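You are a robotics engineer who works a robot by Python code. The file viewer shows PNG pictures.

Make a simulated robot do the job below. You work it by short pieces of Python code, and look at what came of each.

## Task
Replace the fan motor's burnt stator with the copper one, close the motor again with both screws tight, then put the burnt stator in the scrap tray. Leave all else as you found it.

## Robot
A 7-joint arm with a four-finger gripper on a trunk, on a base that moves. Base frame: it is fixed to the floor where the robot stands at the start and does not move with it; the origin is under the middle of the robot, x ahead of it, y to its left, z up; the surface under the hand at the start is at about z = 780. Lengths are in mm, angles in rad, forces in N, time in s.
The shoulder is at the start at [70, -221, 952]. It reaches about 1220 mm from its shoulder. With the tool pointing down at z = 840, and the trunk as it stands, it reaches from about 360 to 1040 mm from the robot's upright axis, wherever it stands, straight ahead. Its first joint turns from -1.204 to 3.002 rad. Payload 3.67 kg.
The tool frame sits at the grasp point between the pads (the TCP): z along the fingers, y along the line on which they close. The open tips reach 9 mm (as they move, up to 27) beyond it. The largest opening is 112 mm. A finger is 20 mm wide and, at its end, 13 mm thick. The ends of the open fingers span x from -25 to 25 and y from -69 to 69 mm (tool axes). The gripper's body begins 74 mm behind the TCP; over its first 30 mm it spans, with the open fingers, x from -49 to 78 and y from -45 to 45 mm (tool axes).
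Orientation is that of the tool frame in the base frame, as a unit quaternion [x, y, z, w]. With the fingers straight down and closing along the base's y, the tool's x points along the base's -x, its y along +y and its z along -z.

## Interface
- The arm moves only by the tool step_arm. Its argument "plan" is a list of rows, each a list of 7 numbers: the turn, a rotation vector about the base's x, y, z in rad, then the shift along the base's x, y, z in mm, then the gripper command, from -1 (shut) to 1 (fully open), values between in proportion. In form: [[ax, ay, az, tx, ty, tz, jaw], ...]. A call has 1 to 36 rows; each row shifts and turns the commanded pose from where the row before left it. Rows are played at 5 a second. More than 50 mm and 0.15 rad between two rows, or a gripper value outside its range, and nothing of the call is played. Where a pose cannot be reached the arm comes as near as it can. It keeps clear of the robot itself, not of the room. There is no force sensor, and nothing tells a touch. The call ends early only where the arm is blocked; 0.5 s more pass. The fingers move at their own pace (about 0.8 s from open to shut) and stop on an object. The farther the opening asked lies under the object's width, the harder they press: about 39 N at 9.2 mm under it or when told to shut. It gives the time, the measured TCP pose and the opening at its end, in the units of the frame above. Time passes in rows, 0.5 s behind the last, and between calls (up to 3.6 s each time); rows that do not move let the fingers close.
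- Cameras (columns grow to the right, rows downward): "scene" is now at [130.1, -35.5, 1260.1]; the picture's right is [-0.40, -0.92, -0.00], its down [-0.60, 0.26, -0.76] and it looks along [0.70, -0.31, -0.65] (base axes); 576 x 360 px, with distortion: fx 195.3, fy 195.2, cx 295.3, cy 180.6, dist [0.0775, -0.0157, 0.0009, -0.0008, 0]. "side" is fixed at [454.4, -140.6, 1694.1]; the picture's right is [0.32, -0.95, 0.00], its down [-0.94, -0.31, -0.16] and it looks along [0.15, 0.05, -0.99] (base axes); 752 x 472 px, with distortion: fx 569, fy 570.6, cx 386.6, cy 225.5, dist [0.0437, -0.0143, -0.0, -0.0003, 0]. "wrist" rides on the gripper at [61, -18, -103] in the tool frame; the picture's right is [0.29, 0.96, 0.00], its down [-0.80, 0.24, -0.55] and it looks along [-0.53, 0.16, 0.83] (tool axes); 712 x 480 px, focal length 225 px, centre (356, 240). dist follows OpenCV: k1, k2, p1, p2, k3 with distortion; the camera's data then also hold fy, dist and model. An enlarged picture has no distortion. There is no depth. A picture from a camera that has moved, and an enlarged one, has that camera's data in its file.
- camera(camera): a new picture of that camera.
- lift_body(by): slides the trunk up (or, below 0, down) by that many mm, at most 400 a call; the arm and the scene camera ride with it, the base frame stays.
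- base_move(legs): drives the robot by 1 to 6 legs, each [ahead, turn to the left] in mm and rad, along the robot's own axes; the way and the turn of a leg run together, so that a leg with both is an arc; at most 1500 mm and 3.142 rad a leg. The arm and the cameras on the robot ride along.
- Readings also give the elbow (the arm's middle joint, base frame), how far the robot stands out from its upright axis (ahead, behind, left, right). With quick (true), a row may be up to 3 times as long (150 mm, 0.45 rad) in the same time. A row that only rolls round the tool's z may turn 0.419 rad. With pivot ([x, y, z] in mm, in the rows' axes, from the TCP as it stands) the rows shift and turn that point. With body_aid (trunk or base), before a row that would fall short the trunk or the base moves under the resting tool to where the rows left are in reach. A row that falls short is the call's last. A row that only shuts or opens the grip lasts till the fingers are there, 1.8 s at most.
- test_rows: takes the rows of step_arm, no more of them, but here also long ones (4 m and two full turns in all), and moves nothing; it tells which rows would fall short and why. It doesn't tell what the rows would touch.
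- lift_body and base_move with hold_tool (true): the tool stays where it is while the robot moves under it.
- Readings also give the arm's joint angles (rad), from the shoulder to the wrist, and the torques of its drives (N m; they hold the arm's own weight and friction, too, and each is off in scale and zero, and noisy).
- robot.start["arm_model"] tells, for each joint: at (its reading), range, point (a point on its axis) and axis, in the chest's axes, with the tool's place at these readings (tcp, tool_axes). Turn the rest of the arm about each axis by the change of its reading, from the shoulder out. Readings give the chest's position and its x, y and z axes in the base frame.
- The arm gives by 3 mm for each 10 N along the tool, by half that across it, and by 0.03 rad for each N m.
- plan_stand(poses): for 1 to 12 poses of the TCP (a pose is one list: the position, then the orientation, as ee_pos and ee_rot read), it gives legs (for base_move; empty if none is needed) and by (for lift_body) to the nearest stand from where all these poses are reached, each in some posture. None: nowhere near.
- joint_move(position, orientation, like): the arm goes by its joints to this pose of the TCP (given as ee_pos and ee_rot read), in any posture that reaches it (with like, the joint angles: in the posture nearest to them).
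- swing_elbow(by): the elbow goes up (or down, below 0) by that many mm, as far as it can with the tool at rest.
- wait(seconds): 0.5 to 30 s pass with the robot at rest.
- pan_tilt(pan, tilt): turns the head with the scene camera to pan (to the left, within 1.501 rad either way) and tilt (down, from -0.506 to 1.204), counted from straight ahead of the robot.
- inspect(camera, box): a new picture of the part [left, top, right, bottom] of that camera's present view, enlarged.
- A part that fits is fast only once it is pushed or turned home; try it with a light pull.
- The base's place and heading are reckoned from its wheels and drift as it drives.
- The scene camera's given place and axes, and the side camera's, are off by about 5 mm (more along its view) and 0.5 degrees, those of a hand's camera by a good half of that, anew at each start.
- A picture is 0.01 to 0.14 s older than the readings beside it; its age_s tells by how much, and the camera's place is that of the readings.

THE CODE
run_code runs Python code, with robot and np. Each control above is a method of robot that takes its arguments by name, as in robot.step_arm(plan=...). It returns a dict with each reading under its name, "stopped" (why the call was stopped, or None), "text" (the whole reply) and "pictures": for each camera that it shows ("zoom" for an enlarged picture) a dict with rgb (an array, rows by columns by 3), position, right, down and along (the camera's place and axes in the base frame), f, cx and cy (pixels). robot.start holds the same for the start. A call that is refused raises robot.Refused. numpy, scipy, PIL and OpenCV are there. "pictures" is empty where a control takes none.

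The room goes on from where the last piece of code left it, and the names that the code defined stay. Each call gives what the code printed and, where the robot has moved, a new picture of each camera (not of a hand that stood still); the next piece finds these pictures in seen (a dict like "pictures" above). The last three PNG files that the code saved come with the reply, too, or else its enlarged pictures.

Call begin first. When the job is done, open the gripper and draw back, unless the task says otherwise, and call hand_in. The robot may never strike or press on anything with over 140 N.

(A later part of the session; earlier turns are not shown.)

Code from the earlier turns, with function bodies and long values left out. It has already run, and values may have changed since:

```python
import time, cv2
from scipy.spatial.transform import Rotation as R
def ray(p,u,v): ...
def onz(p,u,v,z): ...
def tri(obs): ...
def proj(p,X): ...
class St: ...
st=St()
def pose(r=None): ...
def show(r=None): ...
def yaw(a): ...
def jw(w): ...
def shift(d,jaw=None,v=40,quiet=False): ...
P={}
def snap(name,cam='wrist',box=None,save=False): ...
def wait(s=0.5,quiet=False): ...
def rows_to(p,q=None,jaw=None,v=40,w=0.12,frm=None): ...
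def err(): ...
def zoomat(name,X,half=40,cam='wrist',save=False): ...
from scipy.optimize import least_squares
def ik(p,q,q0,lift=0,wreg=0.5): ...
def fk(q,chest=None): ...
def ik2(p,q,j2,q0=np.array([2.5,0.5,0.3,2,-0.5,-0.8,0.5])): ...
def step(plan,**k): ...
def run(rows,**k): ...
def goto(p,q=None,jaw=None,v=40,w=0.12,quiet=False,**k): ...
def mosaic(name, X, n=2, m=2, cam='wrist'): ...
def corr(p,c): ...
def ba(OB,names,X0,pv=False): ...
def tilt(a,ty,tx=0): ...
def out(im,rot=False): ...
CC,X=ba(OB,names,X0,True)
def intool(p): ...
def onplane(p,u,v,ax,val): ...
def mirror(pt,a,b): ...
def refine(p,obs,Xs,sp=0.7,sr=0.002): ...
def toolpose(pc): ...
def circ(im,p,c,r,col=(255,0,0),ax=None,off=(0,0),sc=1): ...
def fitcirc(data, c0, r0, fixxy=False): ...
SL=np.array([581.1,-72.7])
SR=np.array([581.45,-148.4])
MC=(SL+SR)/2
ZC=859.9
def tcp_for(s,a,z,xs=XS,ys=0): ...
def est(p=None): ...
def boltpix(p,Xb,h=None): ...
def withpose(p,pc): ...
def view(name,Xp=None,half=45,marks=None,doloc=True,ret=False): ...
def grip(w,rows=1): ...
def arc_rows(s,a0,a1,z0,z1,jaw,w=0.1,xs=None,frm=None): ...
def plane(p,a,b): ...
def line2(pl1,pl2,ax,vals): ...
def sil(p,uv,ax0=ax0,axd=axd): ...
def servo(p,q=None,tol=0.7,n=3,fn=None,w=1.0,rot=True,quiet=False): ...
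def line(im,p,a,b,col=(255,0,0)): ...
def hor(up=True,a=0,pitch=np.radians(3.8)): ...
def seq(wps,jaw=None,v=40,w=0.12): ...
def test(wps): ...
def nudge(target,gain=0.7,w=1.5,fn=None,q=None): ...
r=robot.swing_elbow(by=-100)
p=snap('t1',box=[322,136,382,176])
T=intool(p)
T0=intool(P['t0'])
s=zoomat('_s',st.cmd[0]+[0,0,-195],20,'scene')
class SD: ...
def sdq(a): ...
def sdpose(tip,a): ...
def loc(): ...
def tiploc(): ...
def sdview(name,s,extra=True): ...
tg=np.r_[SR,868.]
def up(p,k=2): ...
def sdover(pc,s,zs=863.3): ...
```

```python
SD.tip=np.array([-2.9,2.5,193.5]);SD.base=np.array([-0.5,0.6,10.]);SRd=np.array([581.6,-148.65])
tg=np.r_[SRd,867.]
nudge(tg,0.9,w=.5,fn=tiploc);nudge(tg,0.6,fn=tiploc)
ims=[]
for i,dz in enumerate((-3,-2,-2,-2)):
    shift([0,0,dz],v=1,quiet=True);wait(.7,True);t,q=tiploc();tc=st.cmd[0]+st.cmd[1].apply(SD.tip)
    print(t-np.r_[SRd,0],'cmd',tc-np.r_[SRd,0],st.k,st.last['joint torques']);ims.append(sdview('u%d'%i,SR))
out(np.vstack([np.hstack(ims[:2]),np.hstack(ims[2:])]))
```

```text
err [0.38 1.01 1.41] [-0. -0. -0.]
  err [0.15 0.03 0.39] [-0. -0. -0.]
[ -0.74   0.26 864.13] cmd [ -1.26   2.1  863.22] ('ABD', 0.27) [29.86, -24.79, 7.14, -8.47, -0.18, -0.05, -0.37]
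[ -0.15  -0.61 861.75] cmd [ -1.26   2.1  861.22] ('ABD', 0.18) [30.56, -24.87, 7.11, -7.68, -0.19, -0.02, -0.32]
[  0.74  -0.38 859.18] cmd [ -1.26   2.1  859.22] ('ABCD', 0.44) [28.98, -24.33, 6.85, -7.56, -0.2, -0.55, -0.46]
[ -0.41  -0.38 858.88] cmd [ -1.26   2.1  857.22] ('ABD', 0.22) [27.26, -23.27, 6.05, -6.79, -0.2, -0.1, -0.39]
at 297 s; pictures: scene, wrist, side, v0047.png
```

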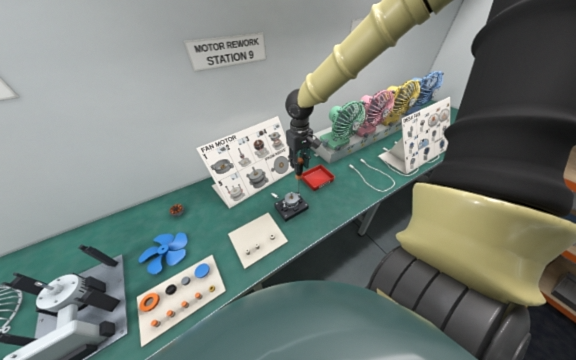

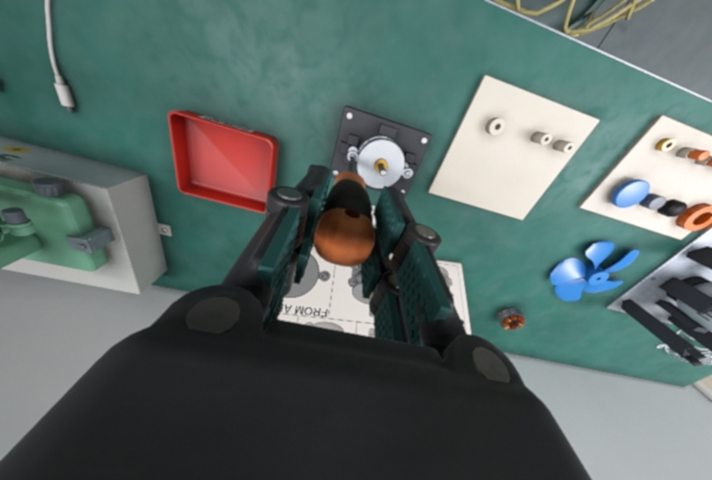

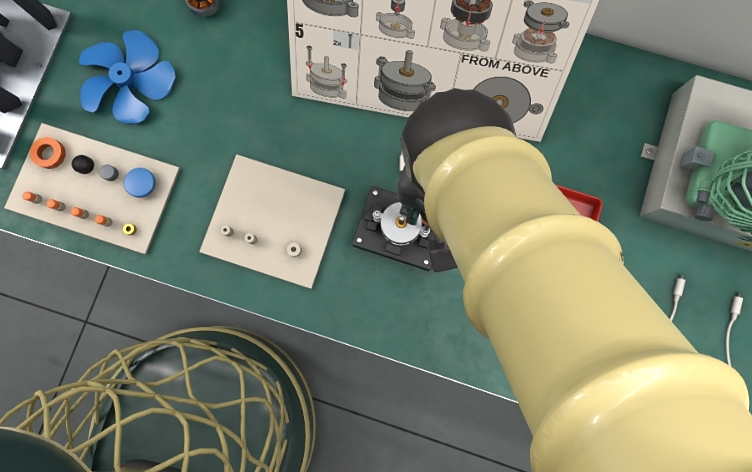

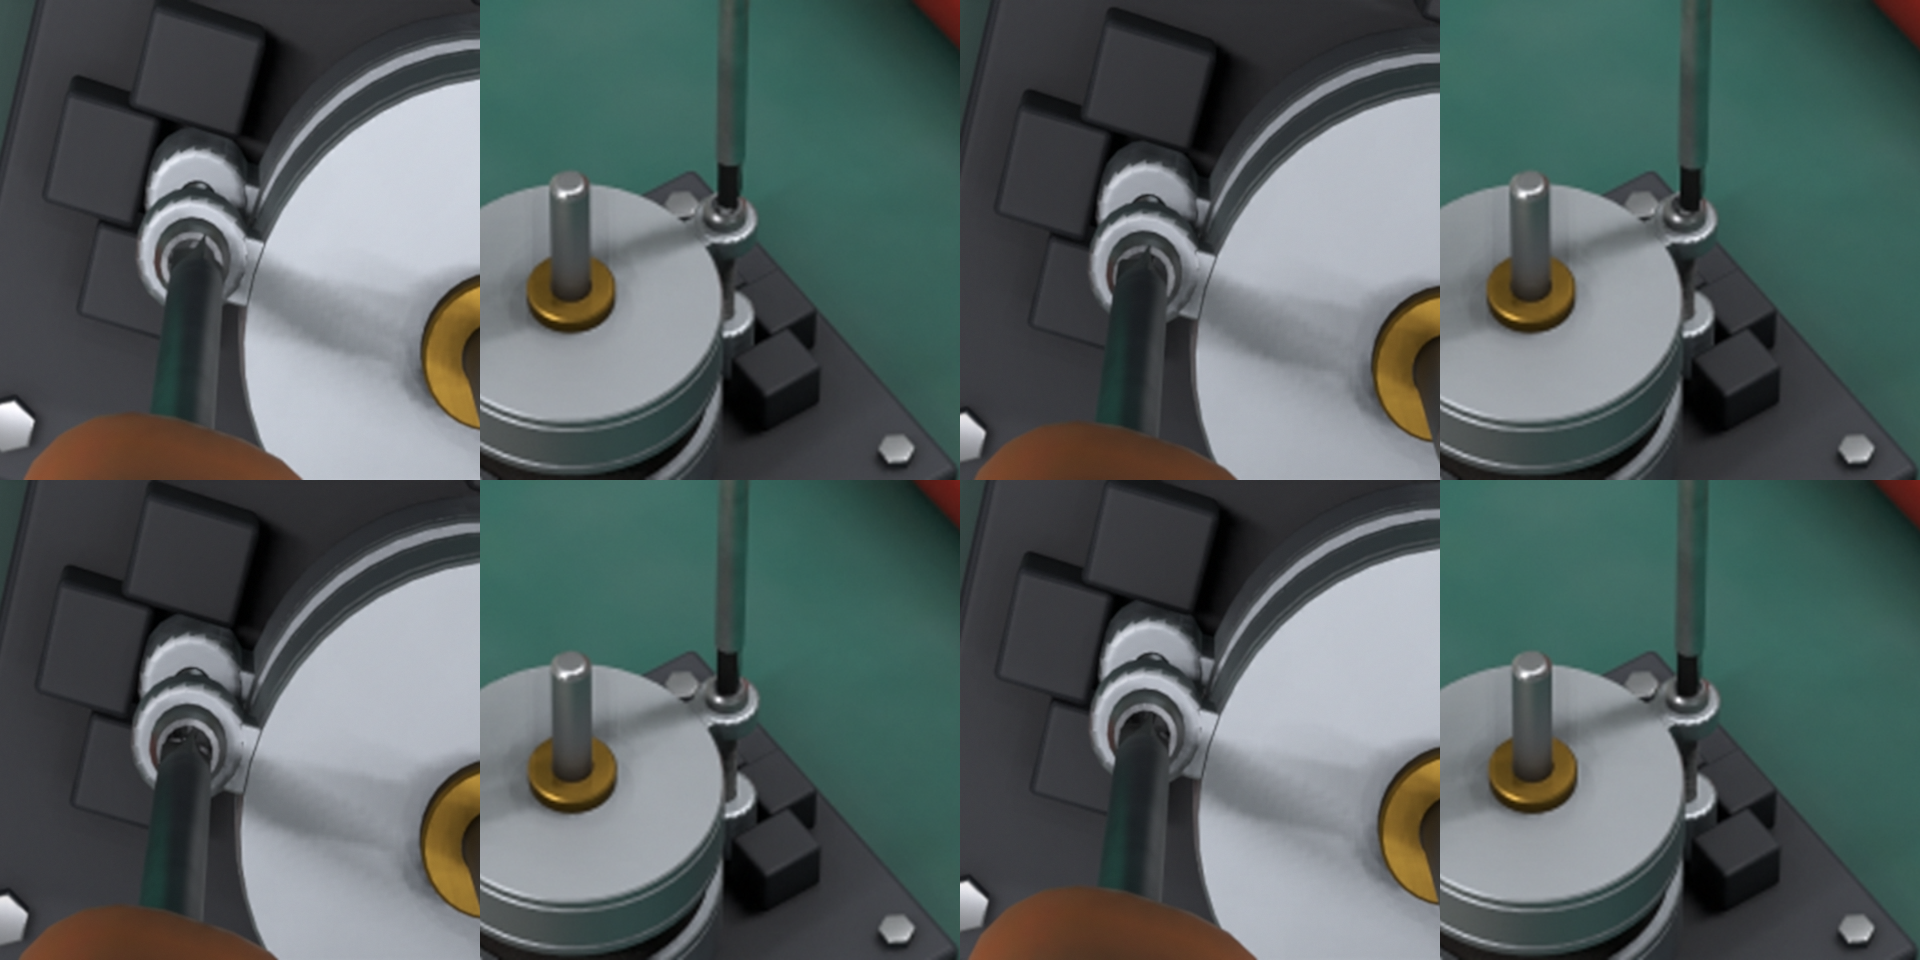

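```python
def tipcmd(): return st.cmd[0]+st.cmd[1].apply(SD.tip)
def sd_rows(t1,a0,a1,w=0.1,frm=None):
    p,q=frm or st.cmd;t0=p+q.apply(SD.tip);t1=np.array(t1,float)
    n=max(1,int(np.ceil(abs(a1-a0)/w)));rows=[]
    for i in range(1,n+1):
        p2,q2=sdpose(t0+(t1-t0)*i/n,a0+(a1-a0)*i/n)
        rows.append(list((q2*q.inv()).as_rotvec())+list(p2-p)+[st.jaw]);p,q=p2,q2
    return rows
def sdrep(s,a):
    t,q=tiploc();da=(q*sdq(a).inv()).as_rotvec()
    print('a %.2f'%a,'tip',t-np.r_[s,0],'cmd',tipcmd()-np.r_[s,0],'drot',1000*da,st.k,'tau',st.last['joint torques'][3:],'w',st.last['gripper_width'],'j2,j7',st.last['joint angles'][1],st.last['joint angles'][6]);return t
tc=np.r_[SRd+[-1.0,2.0],855.]
goto(*sdpose(tc,0),v=1,quiet=True);wait(.5,True);sdrep(SRd,0)
SD.a=0;ims=[]
for a in (0.1,0.2,0.35,0.5,0.7,0.9):
    run(sd_rows(tc,SD.a,a,0.04));SD.a=a;t=sdrep(SRd,a)
    if a in (0.2,0.5,0.9): ims.append(sdview('_u',SR))
    if np.linalg.norm(t[:2]-SRd)>2.5: break
out(np.vstack(ims))
```

```text
a 0.00 tip [ -0.76  -0.34 858.44] cmd [ -1.   2. 855.] drot [-1.47  1.54 -3.37] ('ABD', 0.14) tau [-5.54, -0.12, 0.16, -0.35] w 31.9 j2,j7 0.653 0.579
a 0.10 tip [ -0.77  -0.09 858.72] cmd [ -1.   2. 855.] drot [-0.46 -1.21  0.38] ('AB', 0.12) tau [-5.56, -0.18, 0.22, -0.25] w 31.9 j2,j7 0.674 0.496
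a 0.20 tip [ -0.72  -0.1  859.14] cmd [ -1.   2. 855.] drot [-10.53  -1.8  -10.86] ('AB', 0.15) tau [-5.39, -0.1, -0.01, -0.8] w 31.9 j2,j7 0.675 0.428
a 0.35 tip [ -0.62  -0.38 859.17] cmd [ -1.   2. 855.] drot [ -4.41  -6.03 -11.29] ('ABD', 0.21) tau [-4.79, -0.15, 0.02, -0.48] w 31.9 j2,j7 0.712 0.304
a 0.50 tip [ -0.87  -0.47 858.77] cmd [ -1.   2. 855.] drot [-4.8  -1.93 -3.92] ('ABD', 0.2) tau [-4.65, 0.01, -0.2, -0.64] w 31.9 j2,j7 0.745 0.168
a 0.70 tip [ -0.49  -0.32 858.44] cmd [ -1.   2. 855.] drot [-4.03  1.32 -2.74] ('ABD', 0.13) tau [-4.79, -0.03, -0.21, -0.46] w 31.9 j2,j7 0.775 -0.019
a 0.90 tip [ -0.46  -0.43 859.97] cmd [ -1.   2. 855.] drot [-6.42 -2.65 -3.89] ('AD', 0.16) tau [-5.3, 0.22, -0.15, -0.37] w 31.9 j2,j7 0.801 -0.19
at 306 s; pictures: scene, wrist, side, v0048.png
```

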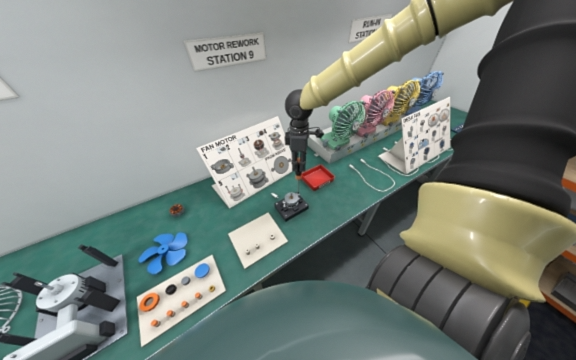

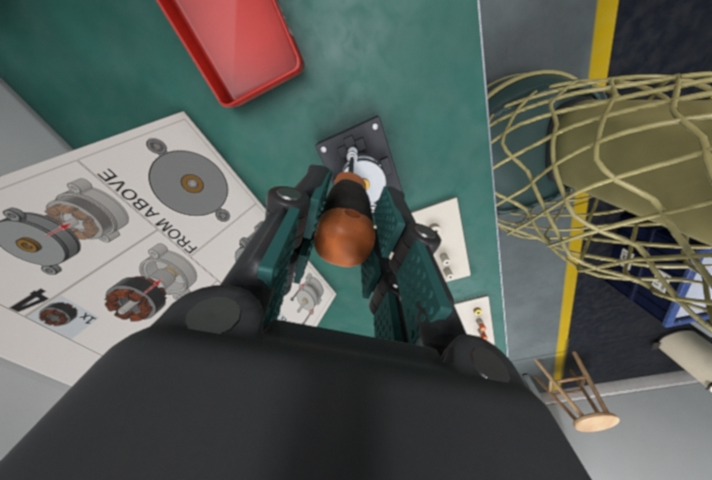

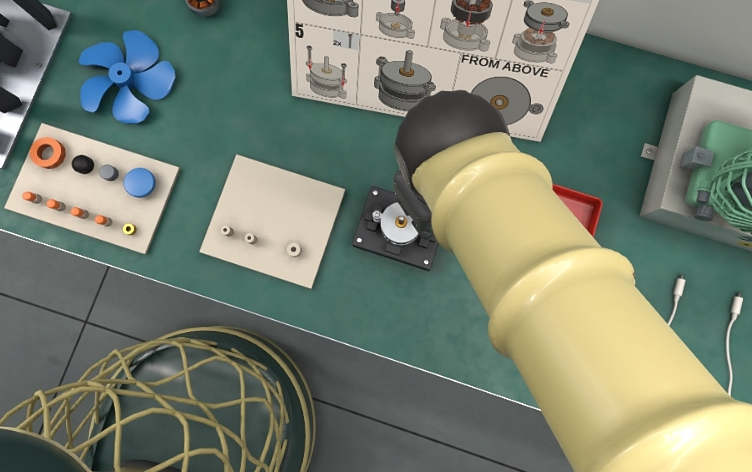

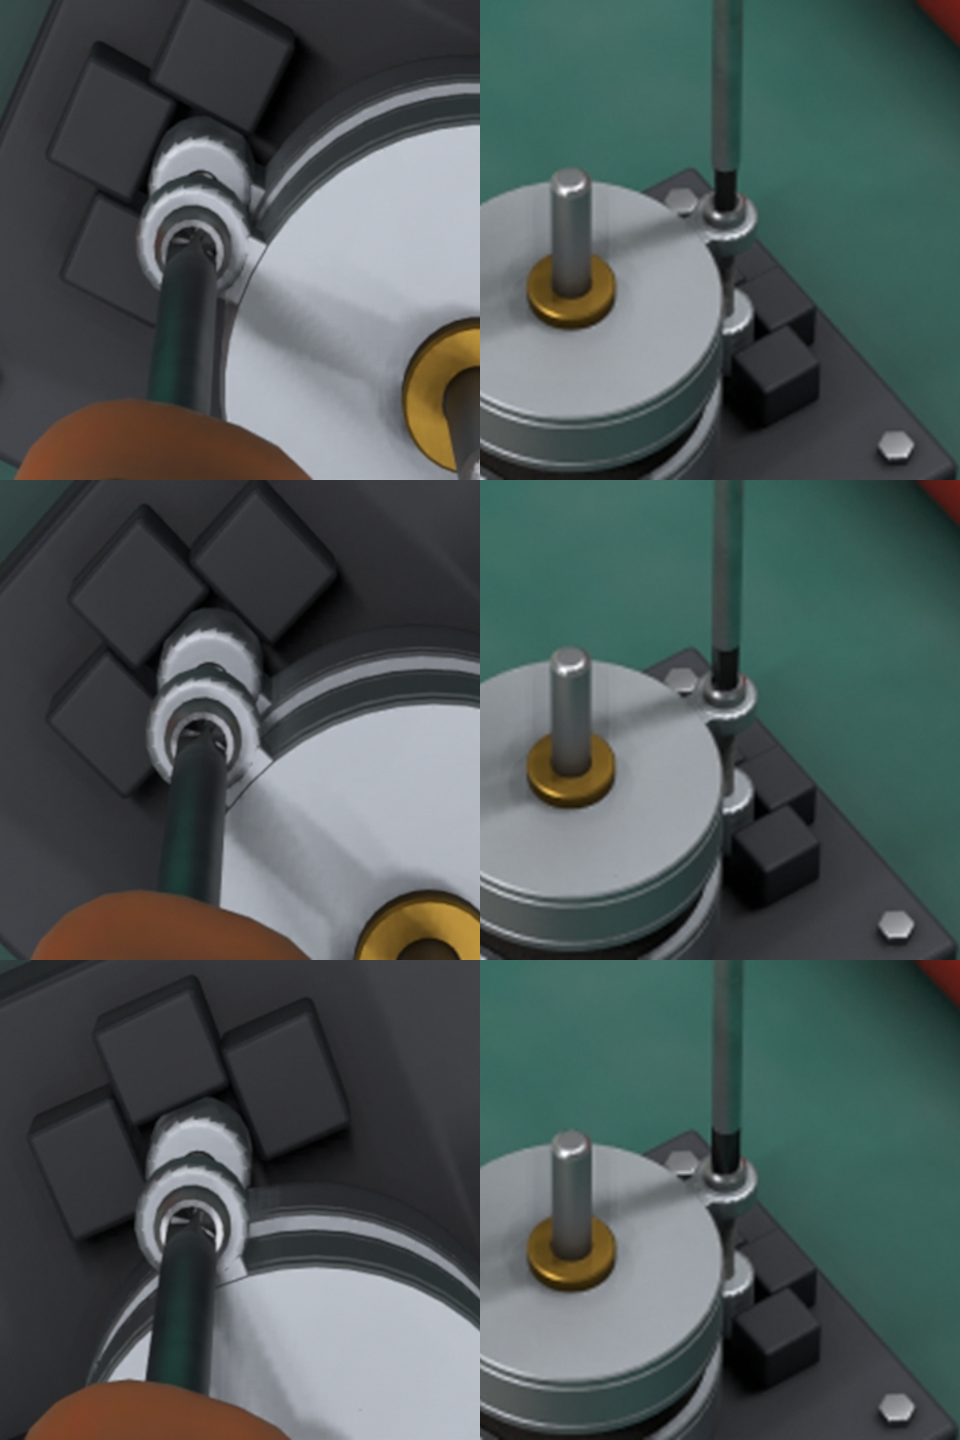

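```python
for a in (1.4,1.9,2.4):
    run(sd_rows(tc+[0,0,0.5],SD.a,a,0.1));SD.a=a;t=sdrep(SRd,a)
    if np.linalg.norm(t[:2]-SRd)>2.5: break
shift([0,0,15],v=3,quiet=True)
run(sd_rows(tipcmd()+[0,0,30],SD.a,0,0.14));SD.a=0;wait(1,True);sdrep(SRd,0)
out(sdview('_u',SR))
```

```text
a 1.40 tip [ -0.46  -0.67 859.59] cmd [ -1.    2.  855.5] drot [-1.51 -5.63 -3.37] ('AD', 0.21) tau [-4.64, 0.19, -0.27, -0.37] w 31.9 j2,j7 0.88 -0.654
a 1.90 tip [ -0.06  -0.47 859.88] cmd [ -1.    2.  855.5] drot [-4.91 -6.21 -0.92] ('AD', 0.17) tau [-3.23, 0.08, -0.44, -0.33] w 31.9 j2,j7 0.948 -1.124
a 2.40 tip [ -0.8    0.45 858.98] cmd [ -1.    2.  855.5] drot [-7.3  -1.24 -2.  ] ('ACD', 0.15) tau [-3.74, 0.04, 0.03, -0.41] w 31.9 j2,j7 0.988 -1.611
a 0.00 tip [ -2.89   1.56 902.  ] cmd [ -1.    2.  900.5] drot [1.79 3.62 3.38] ('ABCD', 0.24) tau [-10.23, -0.17, -0.11, -0.46] w 31.9 j2,j7 0.649 0.52
at 316 s; pictures: scene, wrist, side, v0049.png
```

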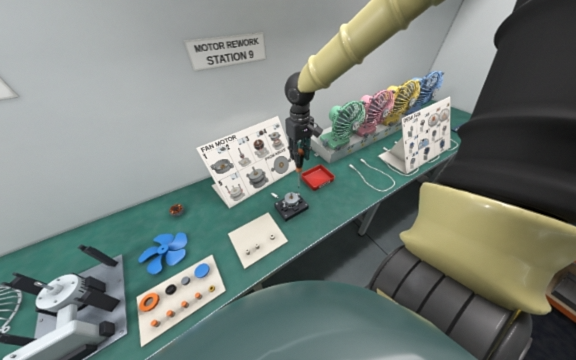

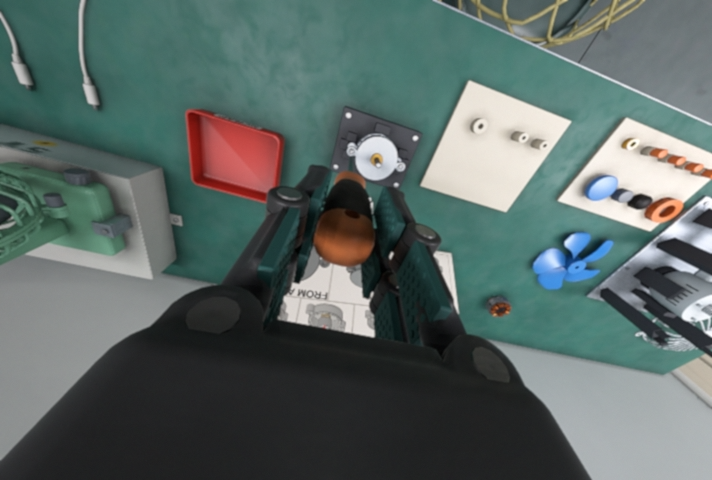

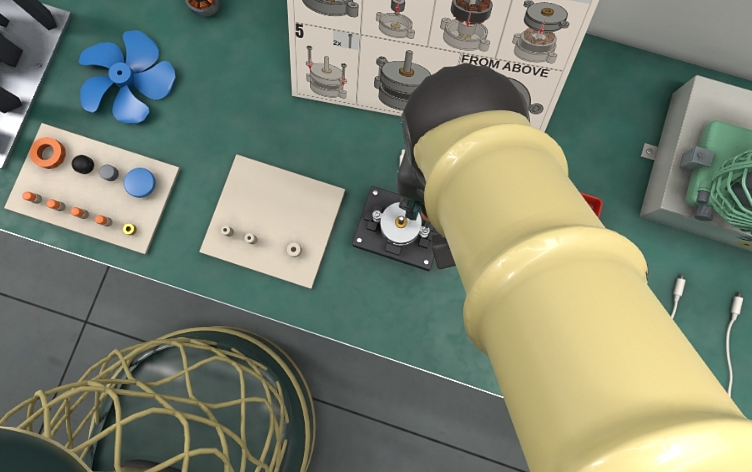

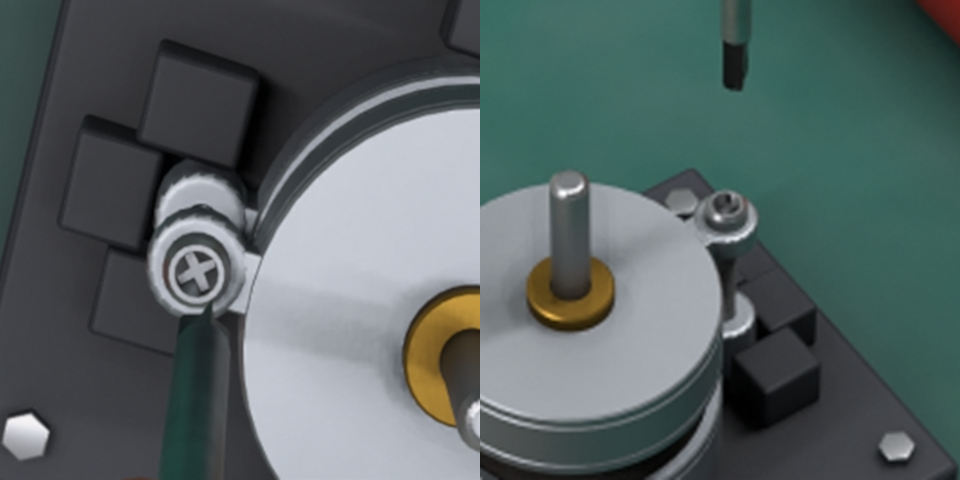

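```python
SD.off={}
def hover(s,a,z,tol=0.6,n=4):
    key=(round(s[1]),round(a,1));off=SD.off.get(key,np.array([0,1.5,0.]))
    tg=np.r_[s,z]
    run(sd_rows(np.r_[(tg+off)[:2],max(tipcmd()[2],z+off[2])],SD.a,a,0.145));SD.a=a
    if tipcmd()[2]>z+off[2]+0.5: goto(*sdpose(tg+off,a),v=4,quiet=True)
    for i in range(n):
        wait(1.0,True);t,q=tiploc();d=tg-t
        if np.linalg.norm(d[:2])<tol or i==n-1: break
        assert np.linalg.norm(d)<10
        run([[0,0,0]+list(d*[.75,.75,.5])+[st.jaw]])
    SD.off[key]=tipcmd()-tg+d*0.7
    return d
def stroke(s,a0,a1,zb,press=2.5,pitch=0.8,verbose=True):
    # zb: tip height when seated
    d=hover(s,a0,zb+8)
    assert np.linalg.norm(d[:2])<1.3,d
    shift([0,0,-8-press+d[2]*0.5],v=1.8,quiet=True);t0,_=tiploc()
    if np.linalg.norm(t0[:2]-s)>2.0: raise RuntimeError(f'not seated {t0}')
    tc=tipcmd();tc[:2]=s+[-0.7,1.5];tc[2]=zb-press+pitch*(a1-a0)/2/np.pi
    run(sd_rows(tc,a0,a1,0.145));SD.a=a1;t1,q=tiploc()
    print('hover',d[:2],'seat',t0-np.r_[s,0],'end',t1-np.r_[s,0],'cmdz %.1f'%tc[2],st.k,'tau7',st.last['joint torques'][6],'w',st.last['gripper_width'],'j2',st.last['joint angles'][1])
    return t0,t1
def sdlift(dz=13): shift([0,0,dz],v=2.5,quiet=True)
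t0=time.time()
stroke(SRd,-0.84,3.18,859.2);sdlift()
stroke(SRd,-1.63,3.18,859.6);sdlift()
stroke(SRd,-1.63,3.18,860.3);im=sdview('_u',SR);sdlift()
out(im);print(time.time()-t0)
```

```text
hover [-0.32 -0.42] seat [  0.23   0.28 858.92] end [ -1.33  -0.44 858.92] cmdz 857.2 ('BCD', 0.1) tau7 -0.43 w 31.9 j2 1.035
hover [-0.05 -0.29] seat [ -0.13  -0.28 859.5 ] end [ -1.16  -0.6  860.51] cmdz 857.7 ('BCD', 0.15) tau7 -0.4 w 31.9 j2 1.038
hover [ 0.2  -0.06] seat [ -0.44  -0.83 860.25] end [ -1.27  -0.32 860.82] cmdz 858.4 ('BCD', 0.11) tau7 -0.41 w 31.9 j2 1.035
151.68740677833557
at 377 s; pictures: scene, wrist, side, v0050.png
```

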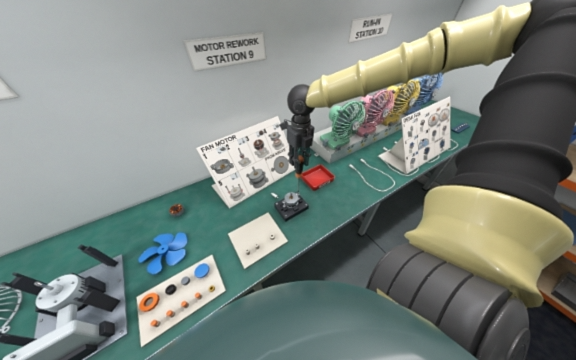

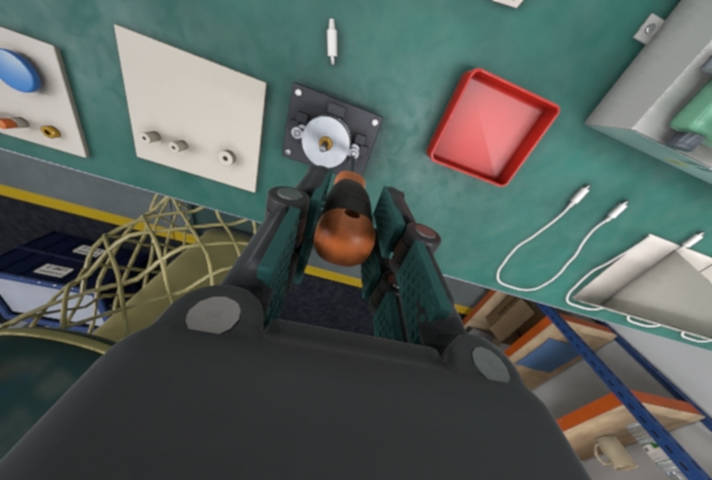

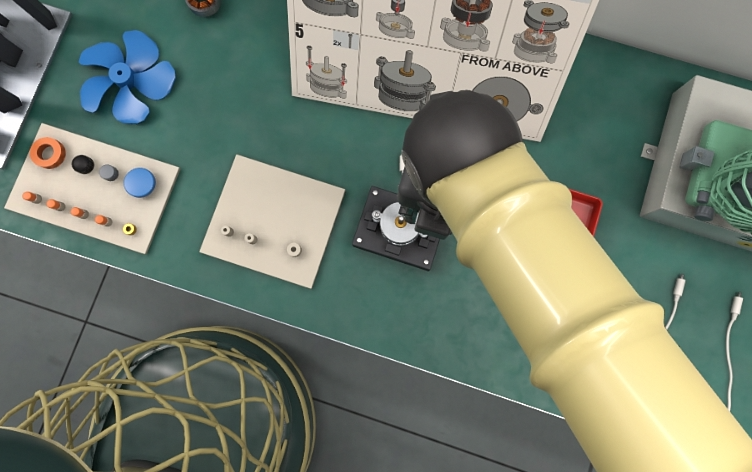

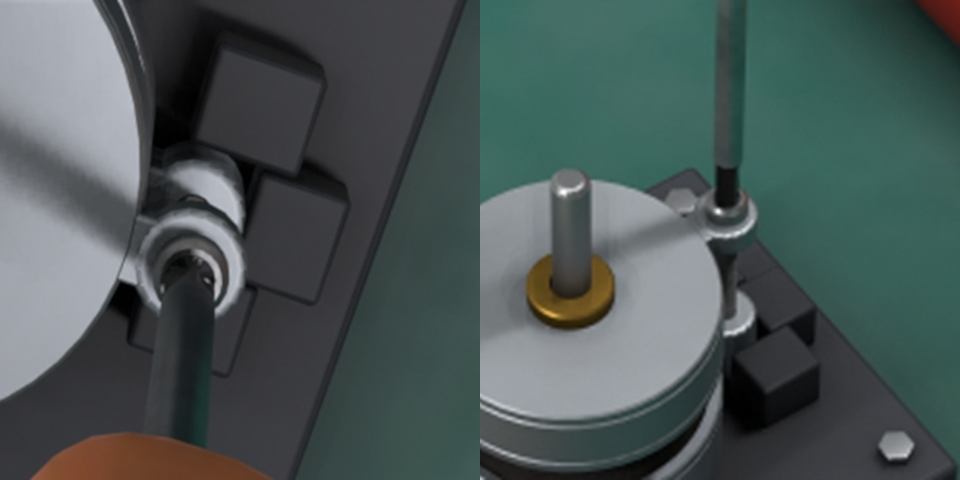

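```python
SD.zb=860.9
def strokes(s,n,a0=-1.63,a1=3.18):
    ims=[]
    for i in range(n):
        t0,t1=stroke(s,a0,a1,SD.zb)
        SD.zb=0.5*(SD.zb+0.6)+0.5*(t1[2]+t0[2]+0.6)/2
        sc=zoomat('_s',np.r_[s,868],10,'scene');ims.append(cv2.resize(sc['rgb'],(768,480))[60:420,260:510])
        sdlift()
    out(np.hstack(ims));print('zb',SD.zb)
strokes(SRd,4)
```

```text
hover [-0.02  0.55] seat [  0.13   0.22 861.3 ] end [ -0.83  -0.43 861.7 ] cmdz 859.0 ('BCD', 0.15) tau7 -0.37 w 31.9 j2 1.042
hover [0.03 0.25] seat [ -0.04  -0.46 861.29] end [ -0.7   -0.43 862.5 ] cmdz 859.8 ('BCD', 0.19) tau7 -0.38 w 31.9 j2 1.03
hover [ 0.15 -0.05] seat [ -0.1   -0.08 862.  ] end [ -1.29  -0.81 862.63] cmdz 860.3 ('BCD', 0.17) tau7 -0.37 w 31.9 j2 1.038
hover [ 0.01 -0.02] seat [  0.08  -0.96 862.44] end [ -1.54  -0.06 862.27] cmdz 860.8 ('BCD', 0.1) tau7 -0.56 w 31.9 j2 1.025
zb 862.9869834453903
at 471 s; pictures: scene, wrist, side, v0051.png
```

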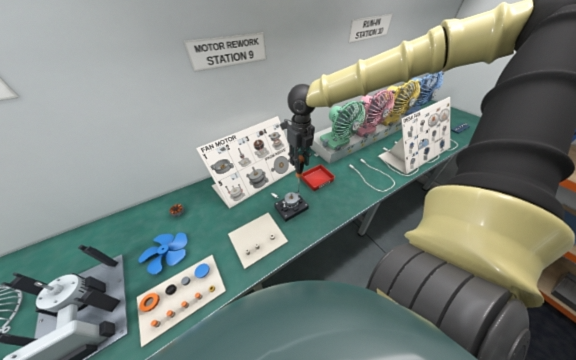

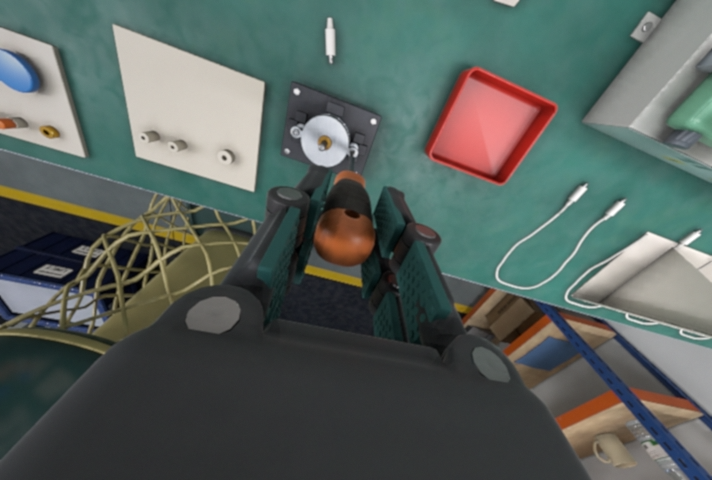

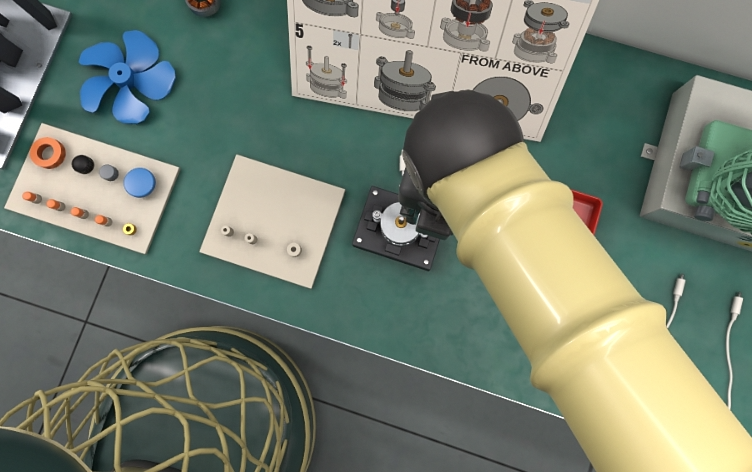

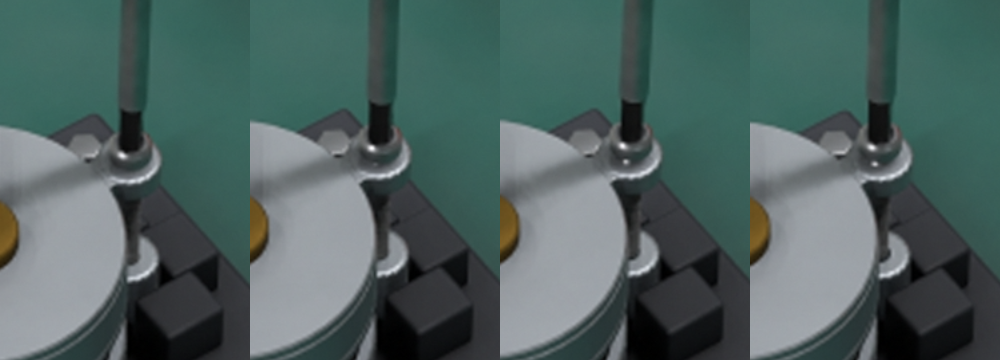

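```python
strokes(SRd,2)
```

```text
hover [-0.15 -0.54] seat [ -0.17  -0.6  863.01] end [ -0.89  -0.58 862.51] cmdz 861.1 ('BCD', 0.23) tau7 -0.54 w 31.9 j2 1.021
hover [0.22 0.21] seat [ -0.29  -0.34 862.4 ] end [ -0.64  -0.58 862.75] cmdz 861.4 ('BCD', 0.08) tau7 -0.27 w 31.9 j2 1.026
zb 863.3977701773097
at 516 s; pictures: scene, wrist, side, v0052.png
```

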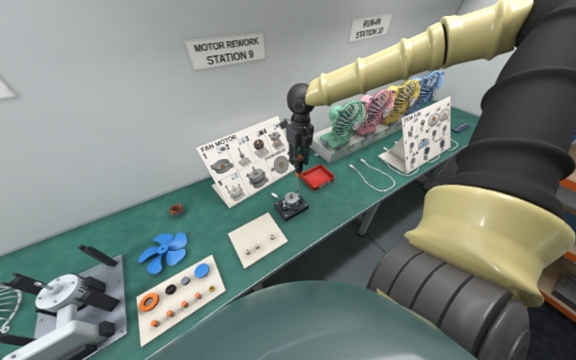

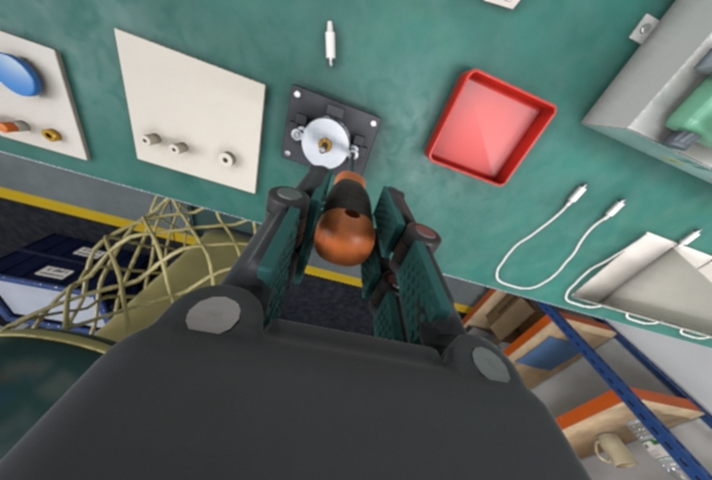

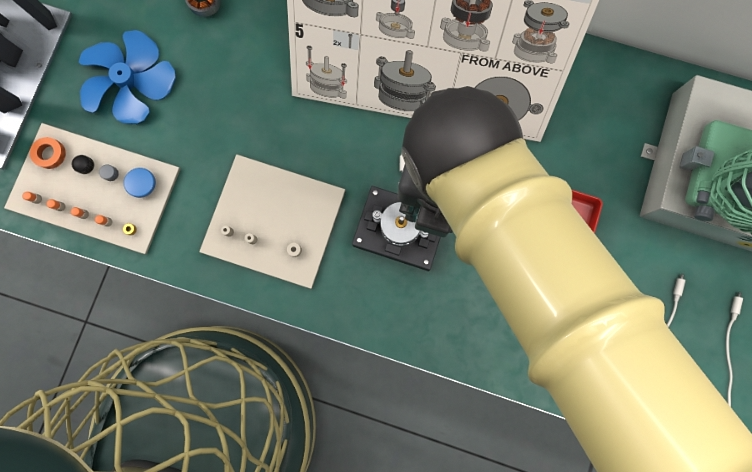

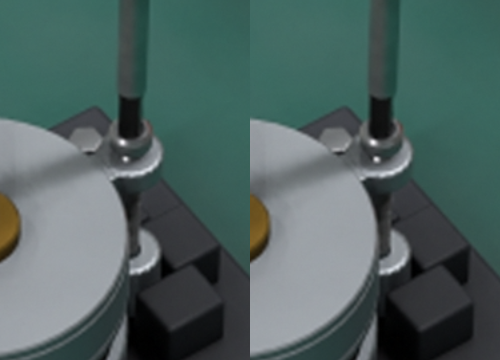

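```python
run(sd_rows(np.r_[tipcmd()[:2],912],SD.a,0.0,0.145));SD.a=0
SLd=np.array([581.15,-72.75])
goto(*sdpose(np.r_[SLd+[0,1.5],912],0),v=10,quiet=True)
d=hover(SLd,0.03,867);print(d,st.k);im0=sdview('_u',SL)
shift([0,0,-12+d[2]],v=1.5,quiet=True);t=sdrep(SLd,0.03);im1=sdview('_u',SL)
out(np.vstack([im0,im1]))
if np.linalg.norm(t[:2]-SLd)<1.5 and t[2]<860.5:
    tc=np.r_[SLd+[-0.7,1.5],854.8]
    for a in (0.15,0.25,0.4,0.7):
        run(sd_rows(tc,SD.a,a,0.04));SD.a=a;t=sdrep(SLd,a)
```

```text
[ 0.34 -0.   -0.37] ('ABD', 0.21)
a 0.03 tip [ -0.57   0.42 859.2 ] cmd [ -0.14   0.58 855.  ] drot [ 5.49 -4.44  0.83] ('ABD', 0.15) tau [-5.57, -0.25, -0.2, -0.41] w 31.9 j2,j7 0.429 0.531
a 0.15 tip [ -0.5    1.15 859.31] cmd [ -0.7   1.5 854.8] drot [ 1.13 -8.43 -9.58] ('ABD', 0.2) tau [-5.35, -0.17, 0.08, -0.66] w 31.9 j2,j7 0.443 0.456
a 0.25 tip [ -0.57   0.97 858.72] cmd [ -0.7   1.5 854.8] drot [ 9.07 -8.8  -9.88] ('ABD', 0.18) tau [-5.66, -0.78, -0.47, -0.77] w 31.9 j2,j7 0.469 0.375
a 0.40 tip [ -0.6    0.94 858.89] cmd [ -0.7   1.5 854.8] drot [ 4.44 -4.45 -2.77] ('ABD', 0.19) tau [-5.97, -0.49, -0.04, -0.56] w 31.9 j2,j7 0.504 0.262
a 0.70 tip [ -0.8    0.57 858.58] cmd [ -0.7   1.5 854.8] drot [ 0.86 -7.99  5.1 ] ('ABCD', 0.22) tau [-5.63, -0.15, 0.04, -0.42] w 31.9 j2,j7 0.552 0.023
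at 536 s; pictures: scene, wrist, side, v0053.png
```

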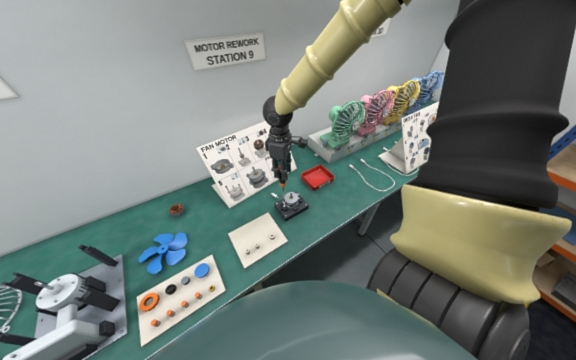

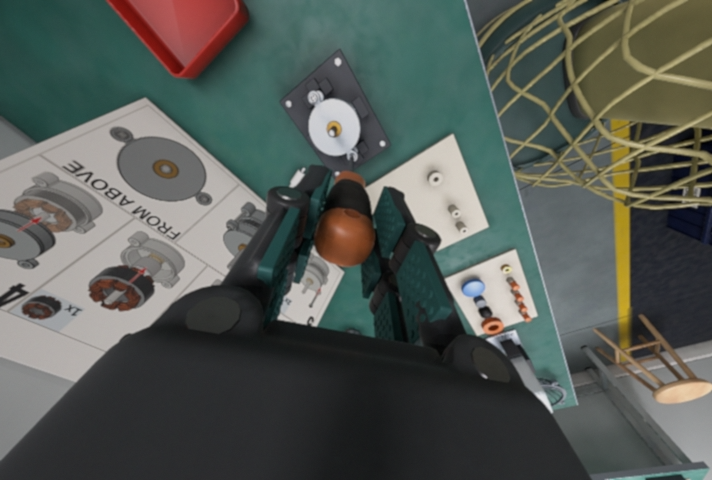

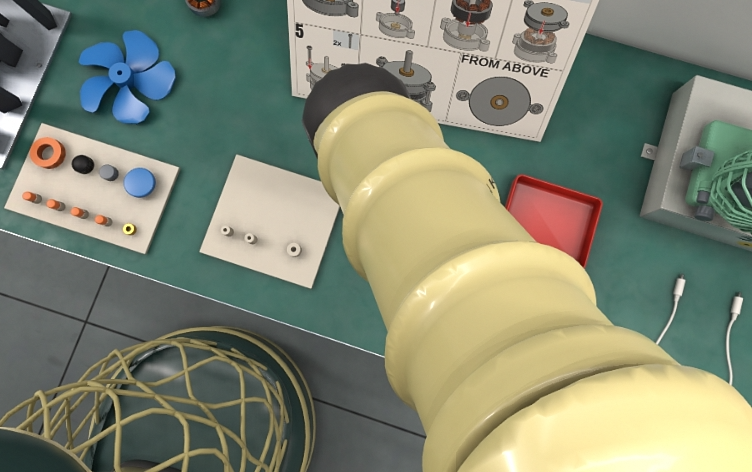

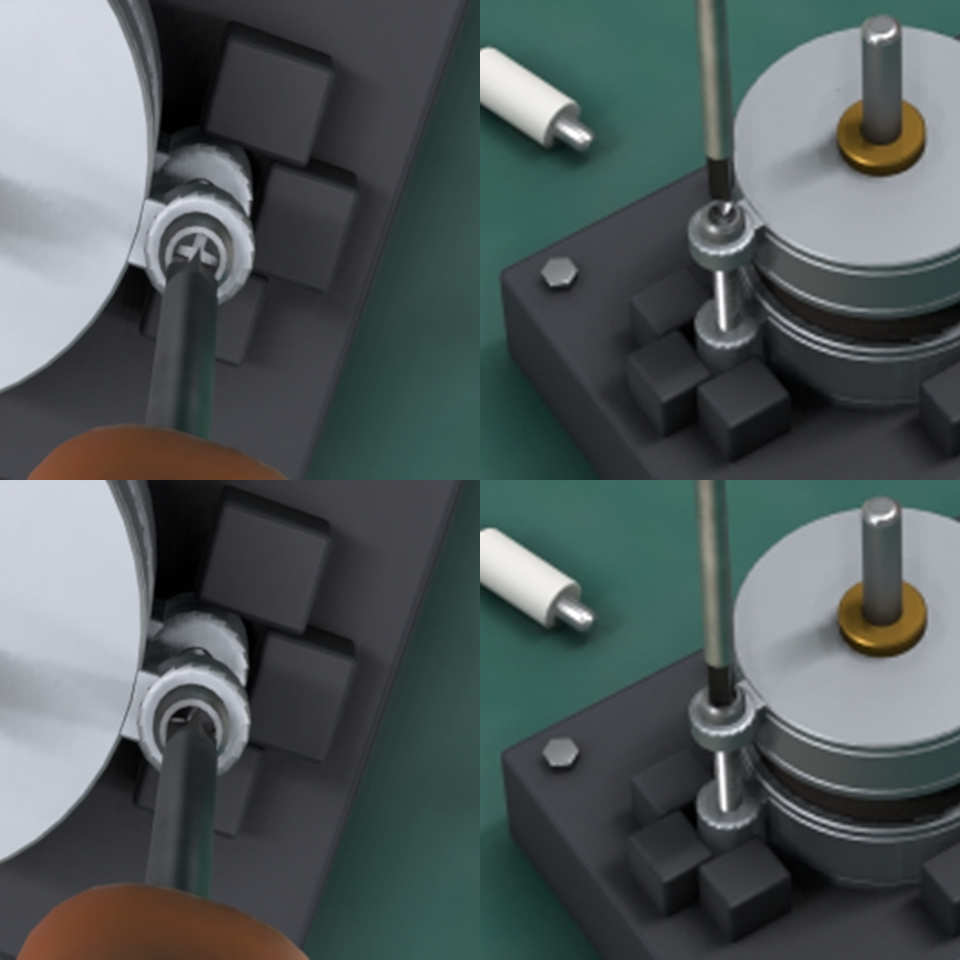

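```python
run(sd_rows(np.r_[SLd+[-0.7,1.2],856.5],SD.a,3.18,0.145));SD.a=3.18;sdrep(SLd,3.18);sdlift()
SD.zb=859.3
strokes(SLd,3)
```

```text
a 3.18 tip [ -0.54  -0.44 859.6 ] cmd [ -0.7   1.2 856.5] drot [ 1.98 -1.66 -3.65] ('BCD', 0.17) tau [-4.4, -0.51, 0.21, -0.45] w 31.9 j2,j7 0.909 -2.253
hover [ 0.   -0.34] seat [  0.13   0.26 859.38] end [ -0.75  -0.06 860.74] cmdz 857.4 ('BCD', 0.29) tau7 -0.13 w 31.9 j2 0.894
hover [ 0.31 -0.05] seat [ -0.4  -0.2 860.6] end [ -0.25  -0.01 860.64] cmdz 858.2 ('BCD', 0.19) tau7 -0.47 w 31.9 j2 0.895
hover [0.22 0.19] seat [ -0.47  -0.24 860.32] end [ -0.55   0.23 861.37] cmdz 858.9 ('BCD', 0.17) tau7 -0.5 w 31.9 j2 0.892
zb 861.2869540048596
at 608 s; pictures: scene, wrist, side, v0054.png
```

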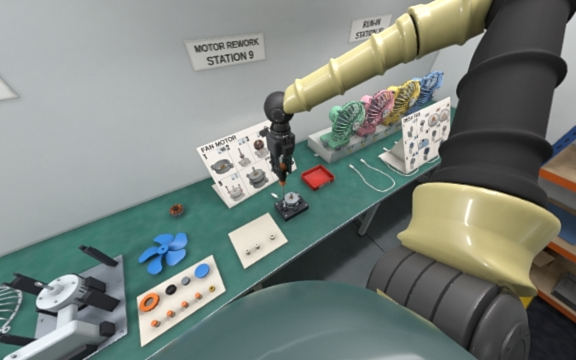

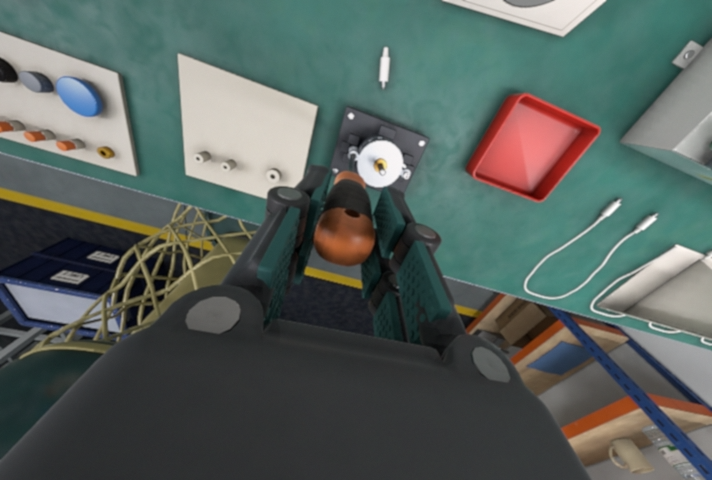

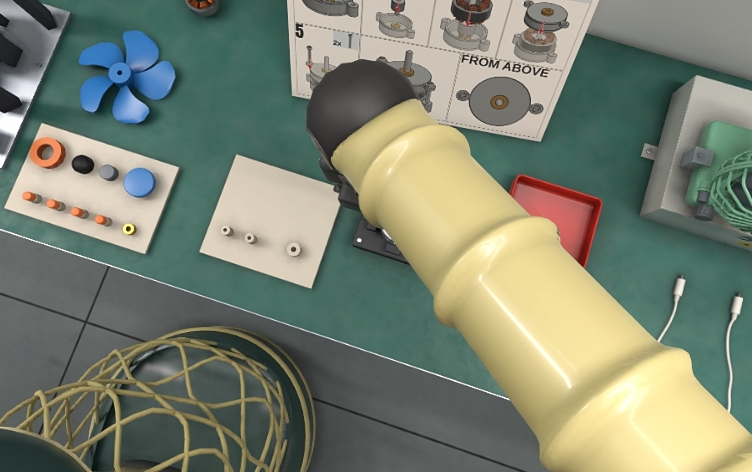

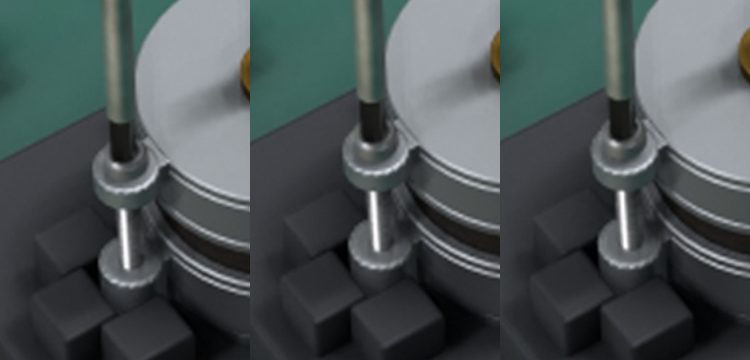

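```python
strokes(SLd,4)
```

```text
hover [0.2  0.08] seat [ -0.37  -0.01 862.09] end [ -1.62  -0.13 861.47] cmdz 859.4 ('BCD', 0.13) tau7 -0.52 w 31.9 j2 0.885
hover [ 0.32 -0.29] seat [ -0.74  -0.88 861.85] end [ -0.04   0.19 863.22] cmdz 860.1 ('BCD', 0.26) tau7 -0.28 w 31.9 j2 0.887
hover [0.11 0.58] seat [ -0.62   0.44 862.37] end [  0.01   0.38 862.49] cmdz 860.8 ('BCD', 0.17) tau7 -0.2 w 31.9 j2 0.883
hover [-0.05 -0.5 ] seat [ -0.14   1.08 863.38] end [  0.09   0.22 863.7 ] cmdz 861.1 ('BCD', 0.2) tau7 -0.41 w 31.9 j2 0.887
zb 863.7309291359118
at 695 s; pictures: scene, wrist, side, v0055.png
```

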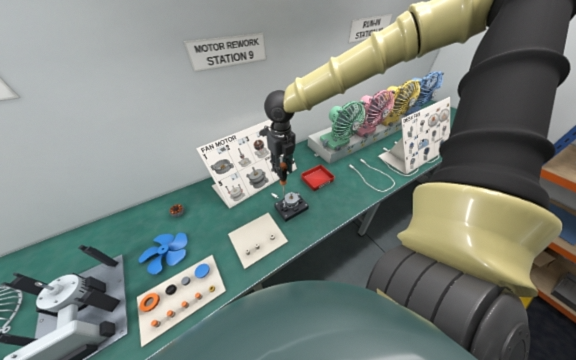

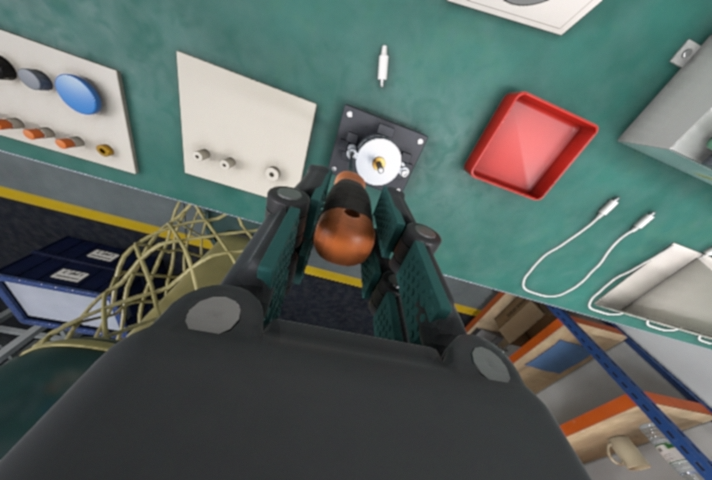

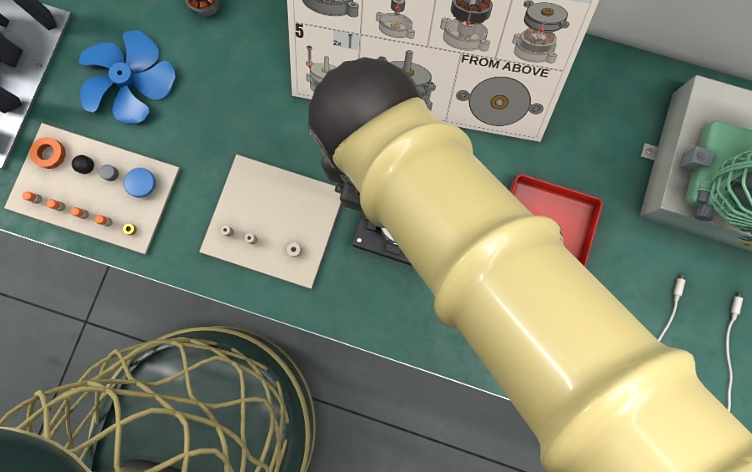

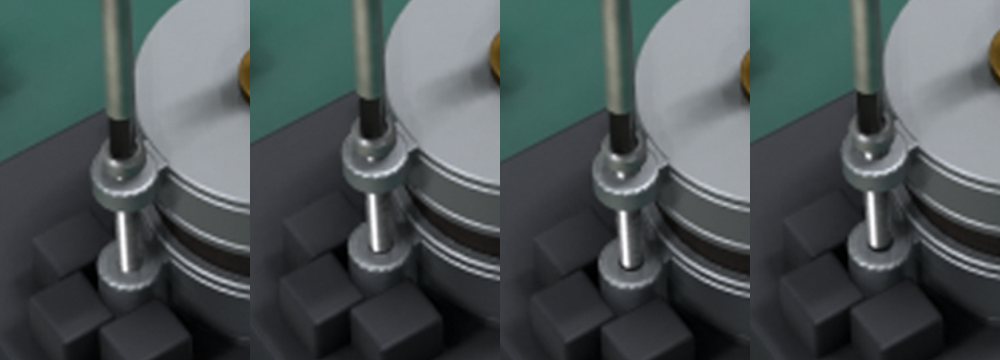

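```python
SD.zb=863.2
strokes(SLd,1)
run(sd_rows(np.r_[tipcmd()[:2],915],SD.a,0.0,0.145));SD.a=0
goto([560,-220,1110],yaw(0),v=15);wait(1,True)
s=zoomat('_s',np.r_[MC,850],14,'scene');out(cv2.resize(s['rgb'],None,fx=1.5,fy=1.5,interpolation=cv2.INTER_CUBIC))
s=zoomat('_s',np.r_[MC,850],40);out(s['rgb'])
```

```text
hover [-0.11 -0.26] seat [ -0.01   0.49 863.52] end [ -0.13   0.46 863.49] cmdz 861.3 ('BCD', 0.19) tau7 -0.32 w 31.9 j2 0.876
zb 863.8008741480708
t 724.7 pos [ 560.2 -223.3 1106.9] z-axis [0.0, 0.0, -1.0] y-axis [-0.002, 1.0, 0.0] w 31.9 stopped None
  q [2.875, 0.534, -0.213, 2.131, -0.698, -0.728, 0.192] tau [27.35, -27.49, 4.7, -11.0, -0.34, -0.06, -0.44] elbow [223.7, -264.2, 1669.8]
at 726 s; pictures: scene, wrist, side, v0056.png, v0057.png, v0058.png
```

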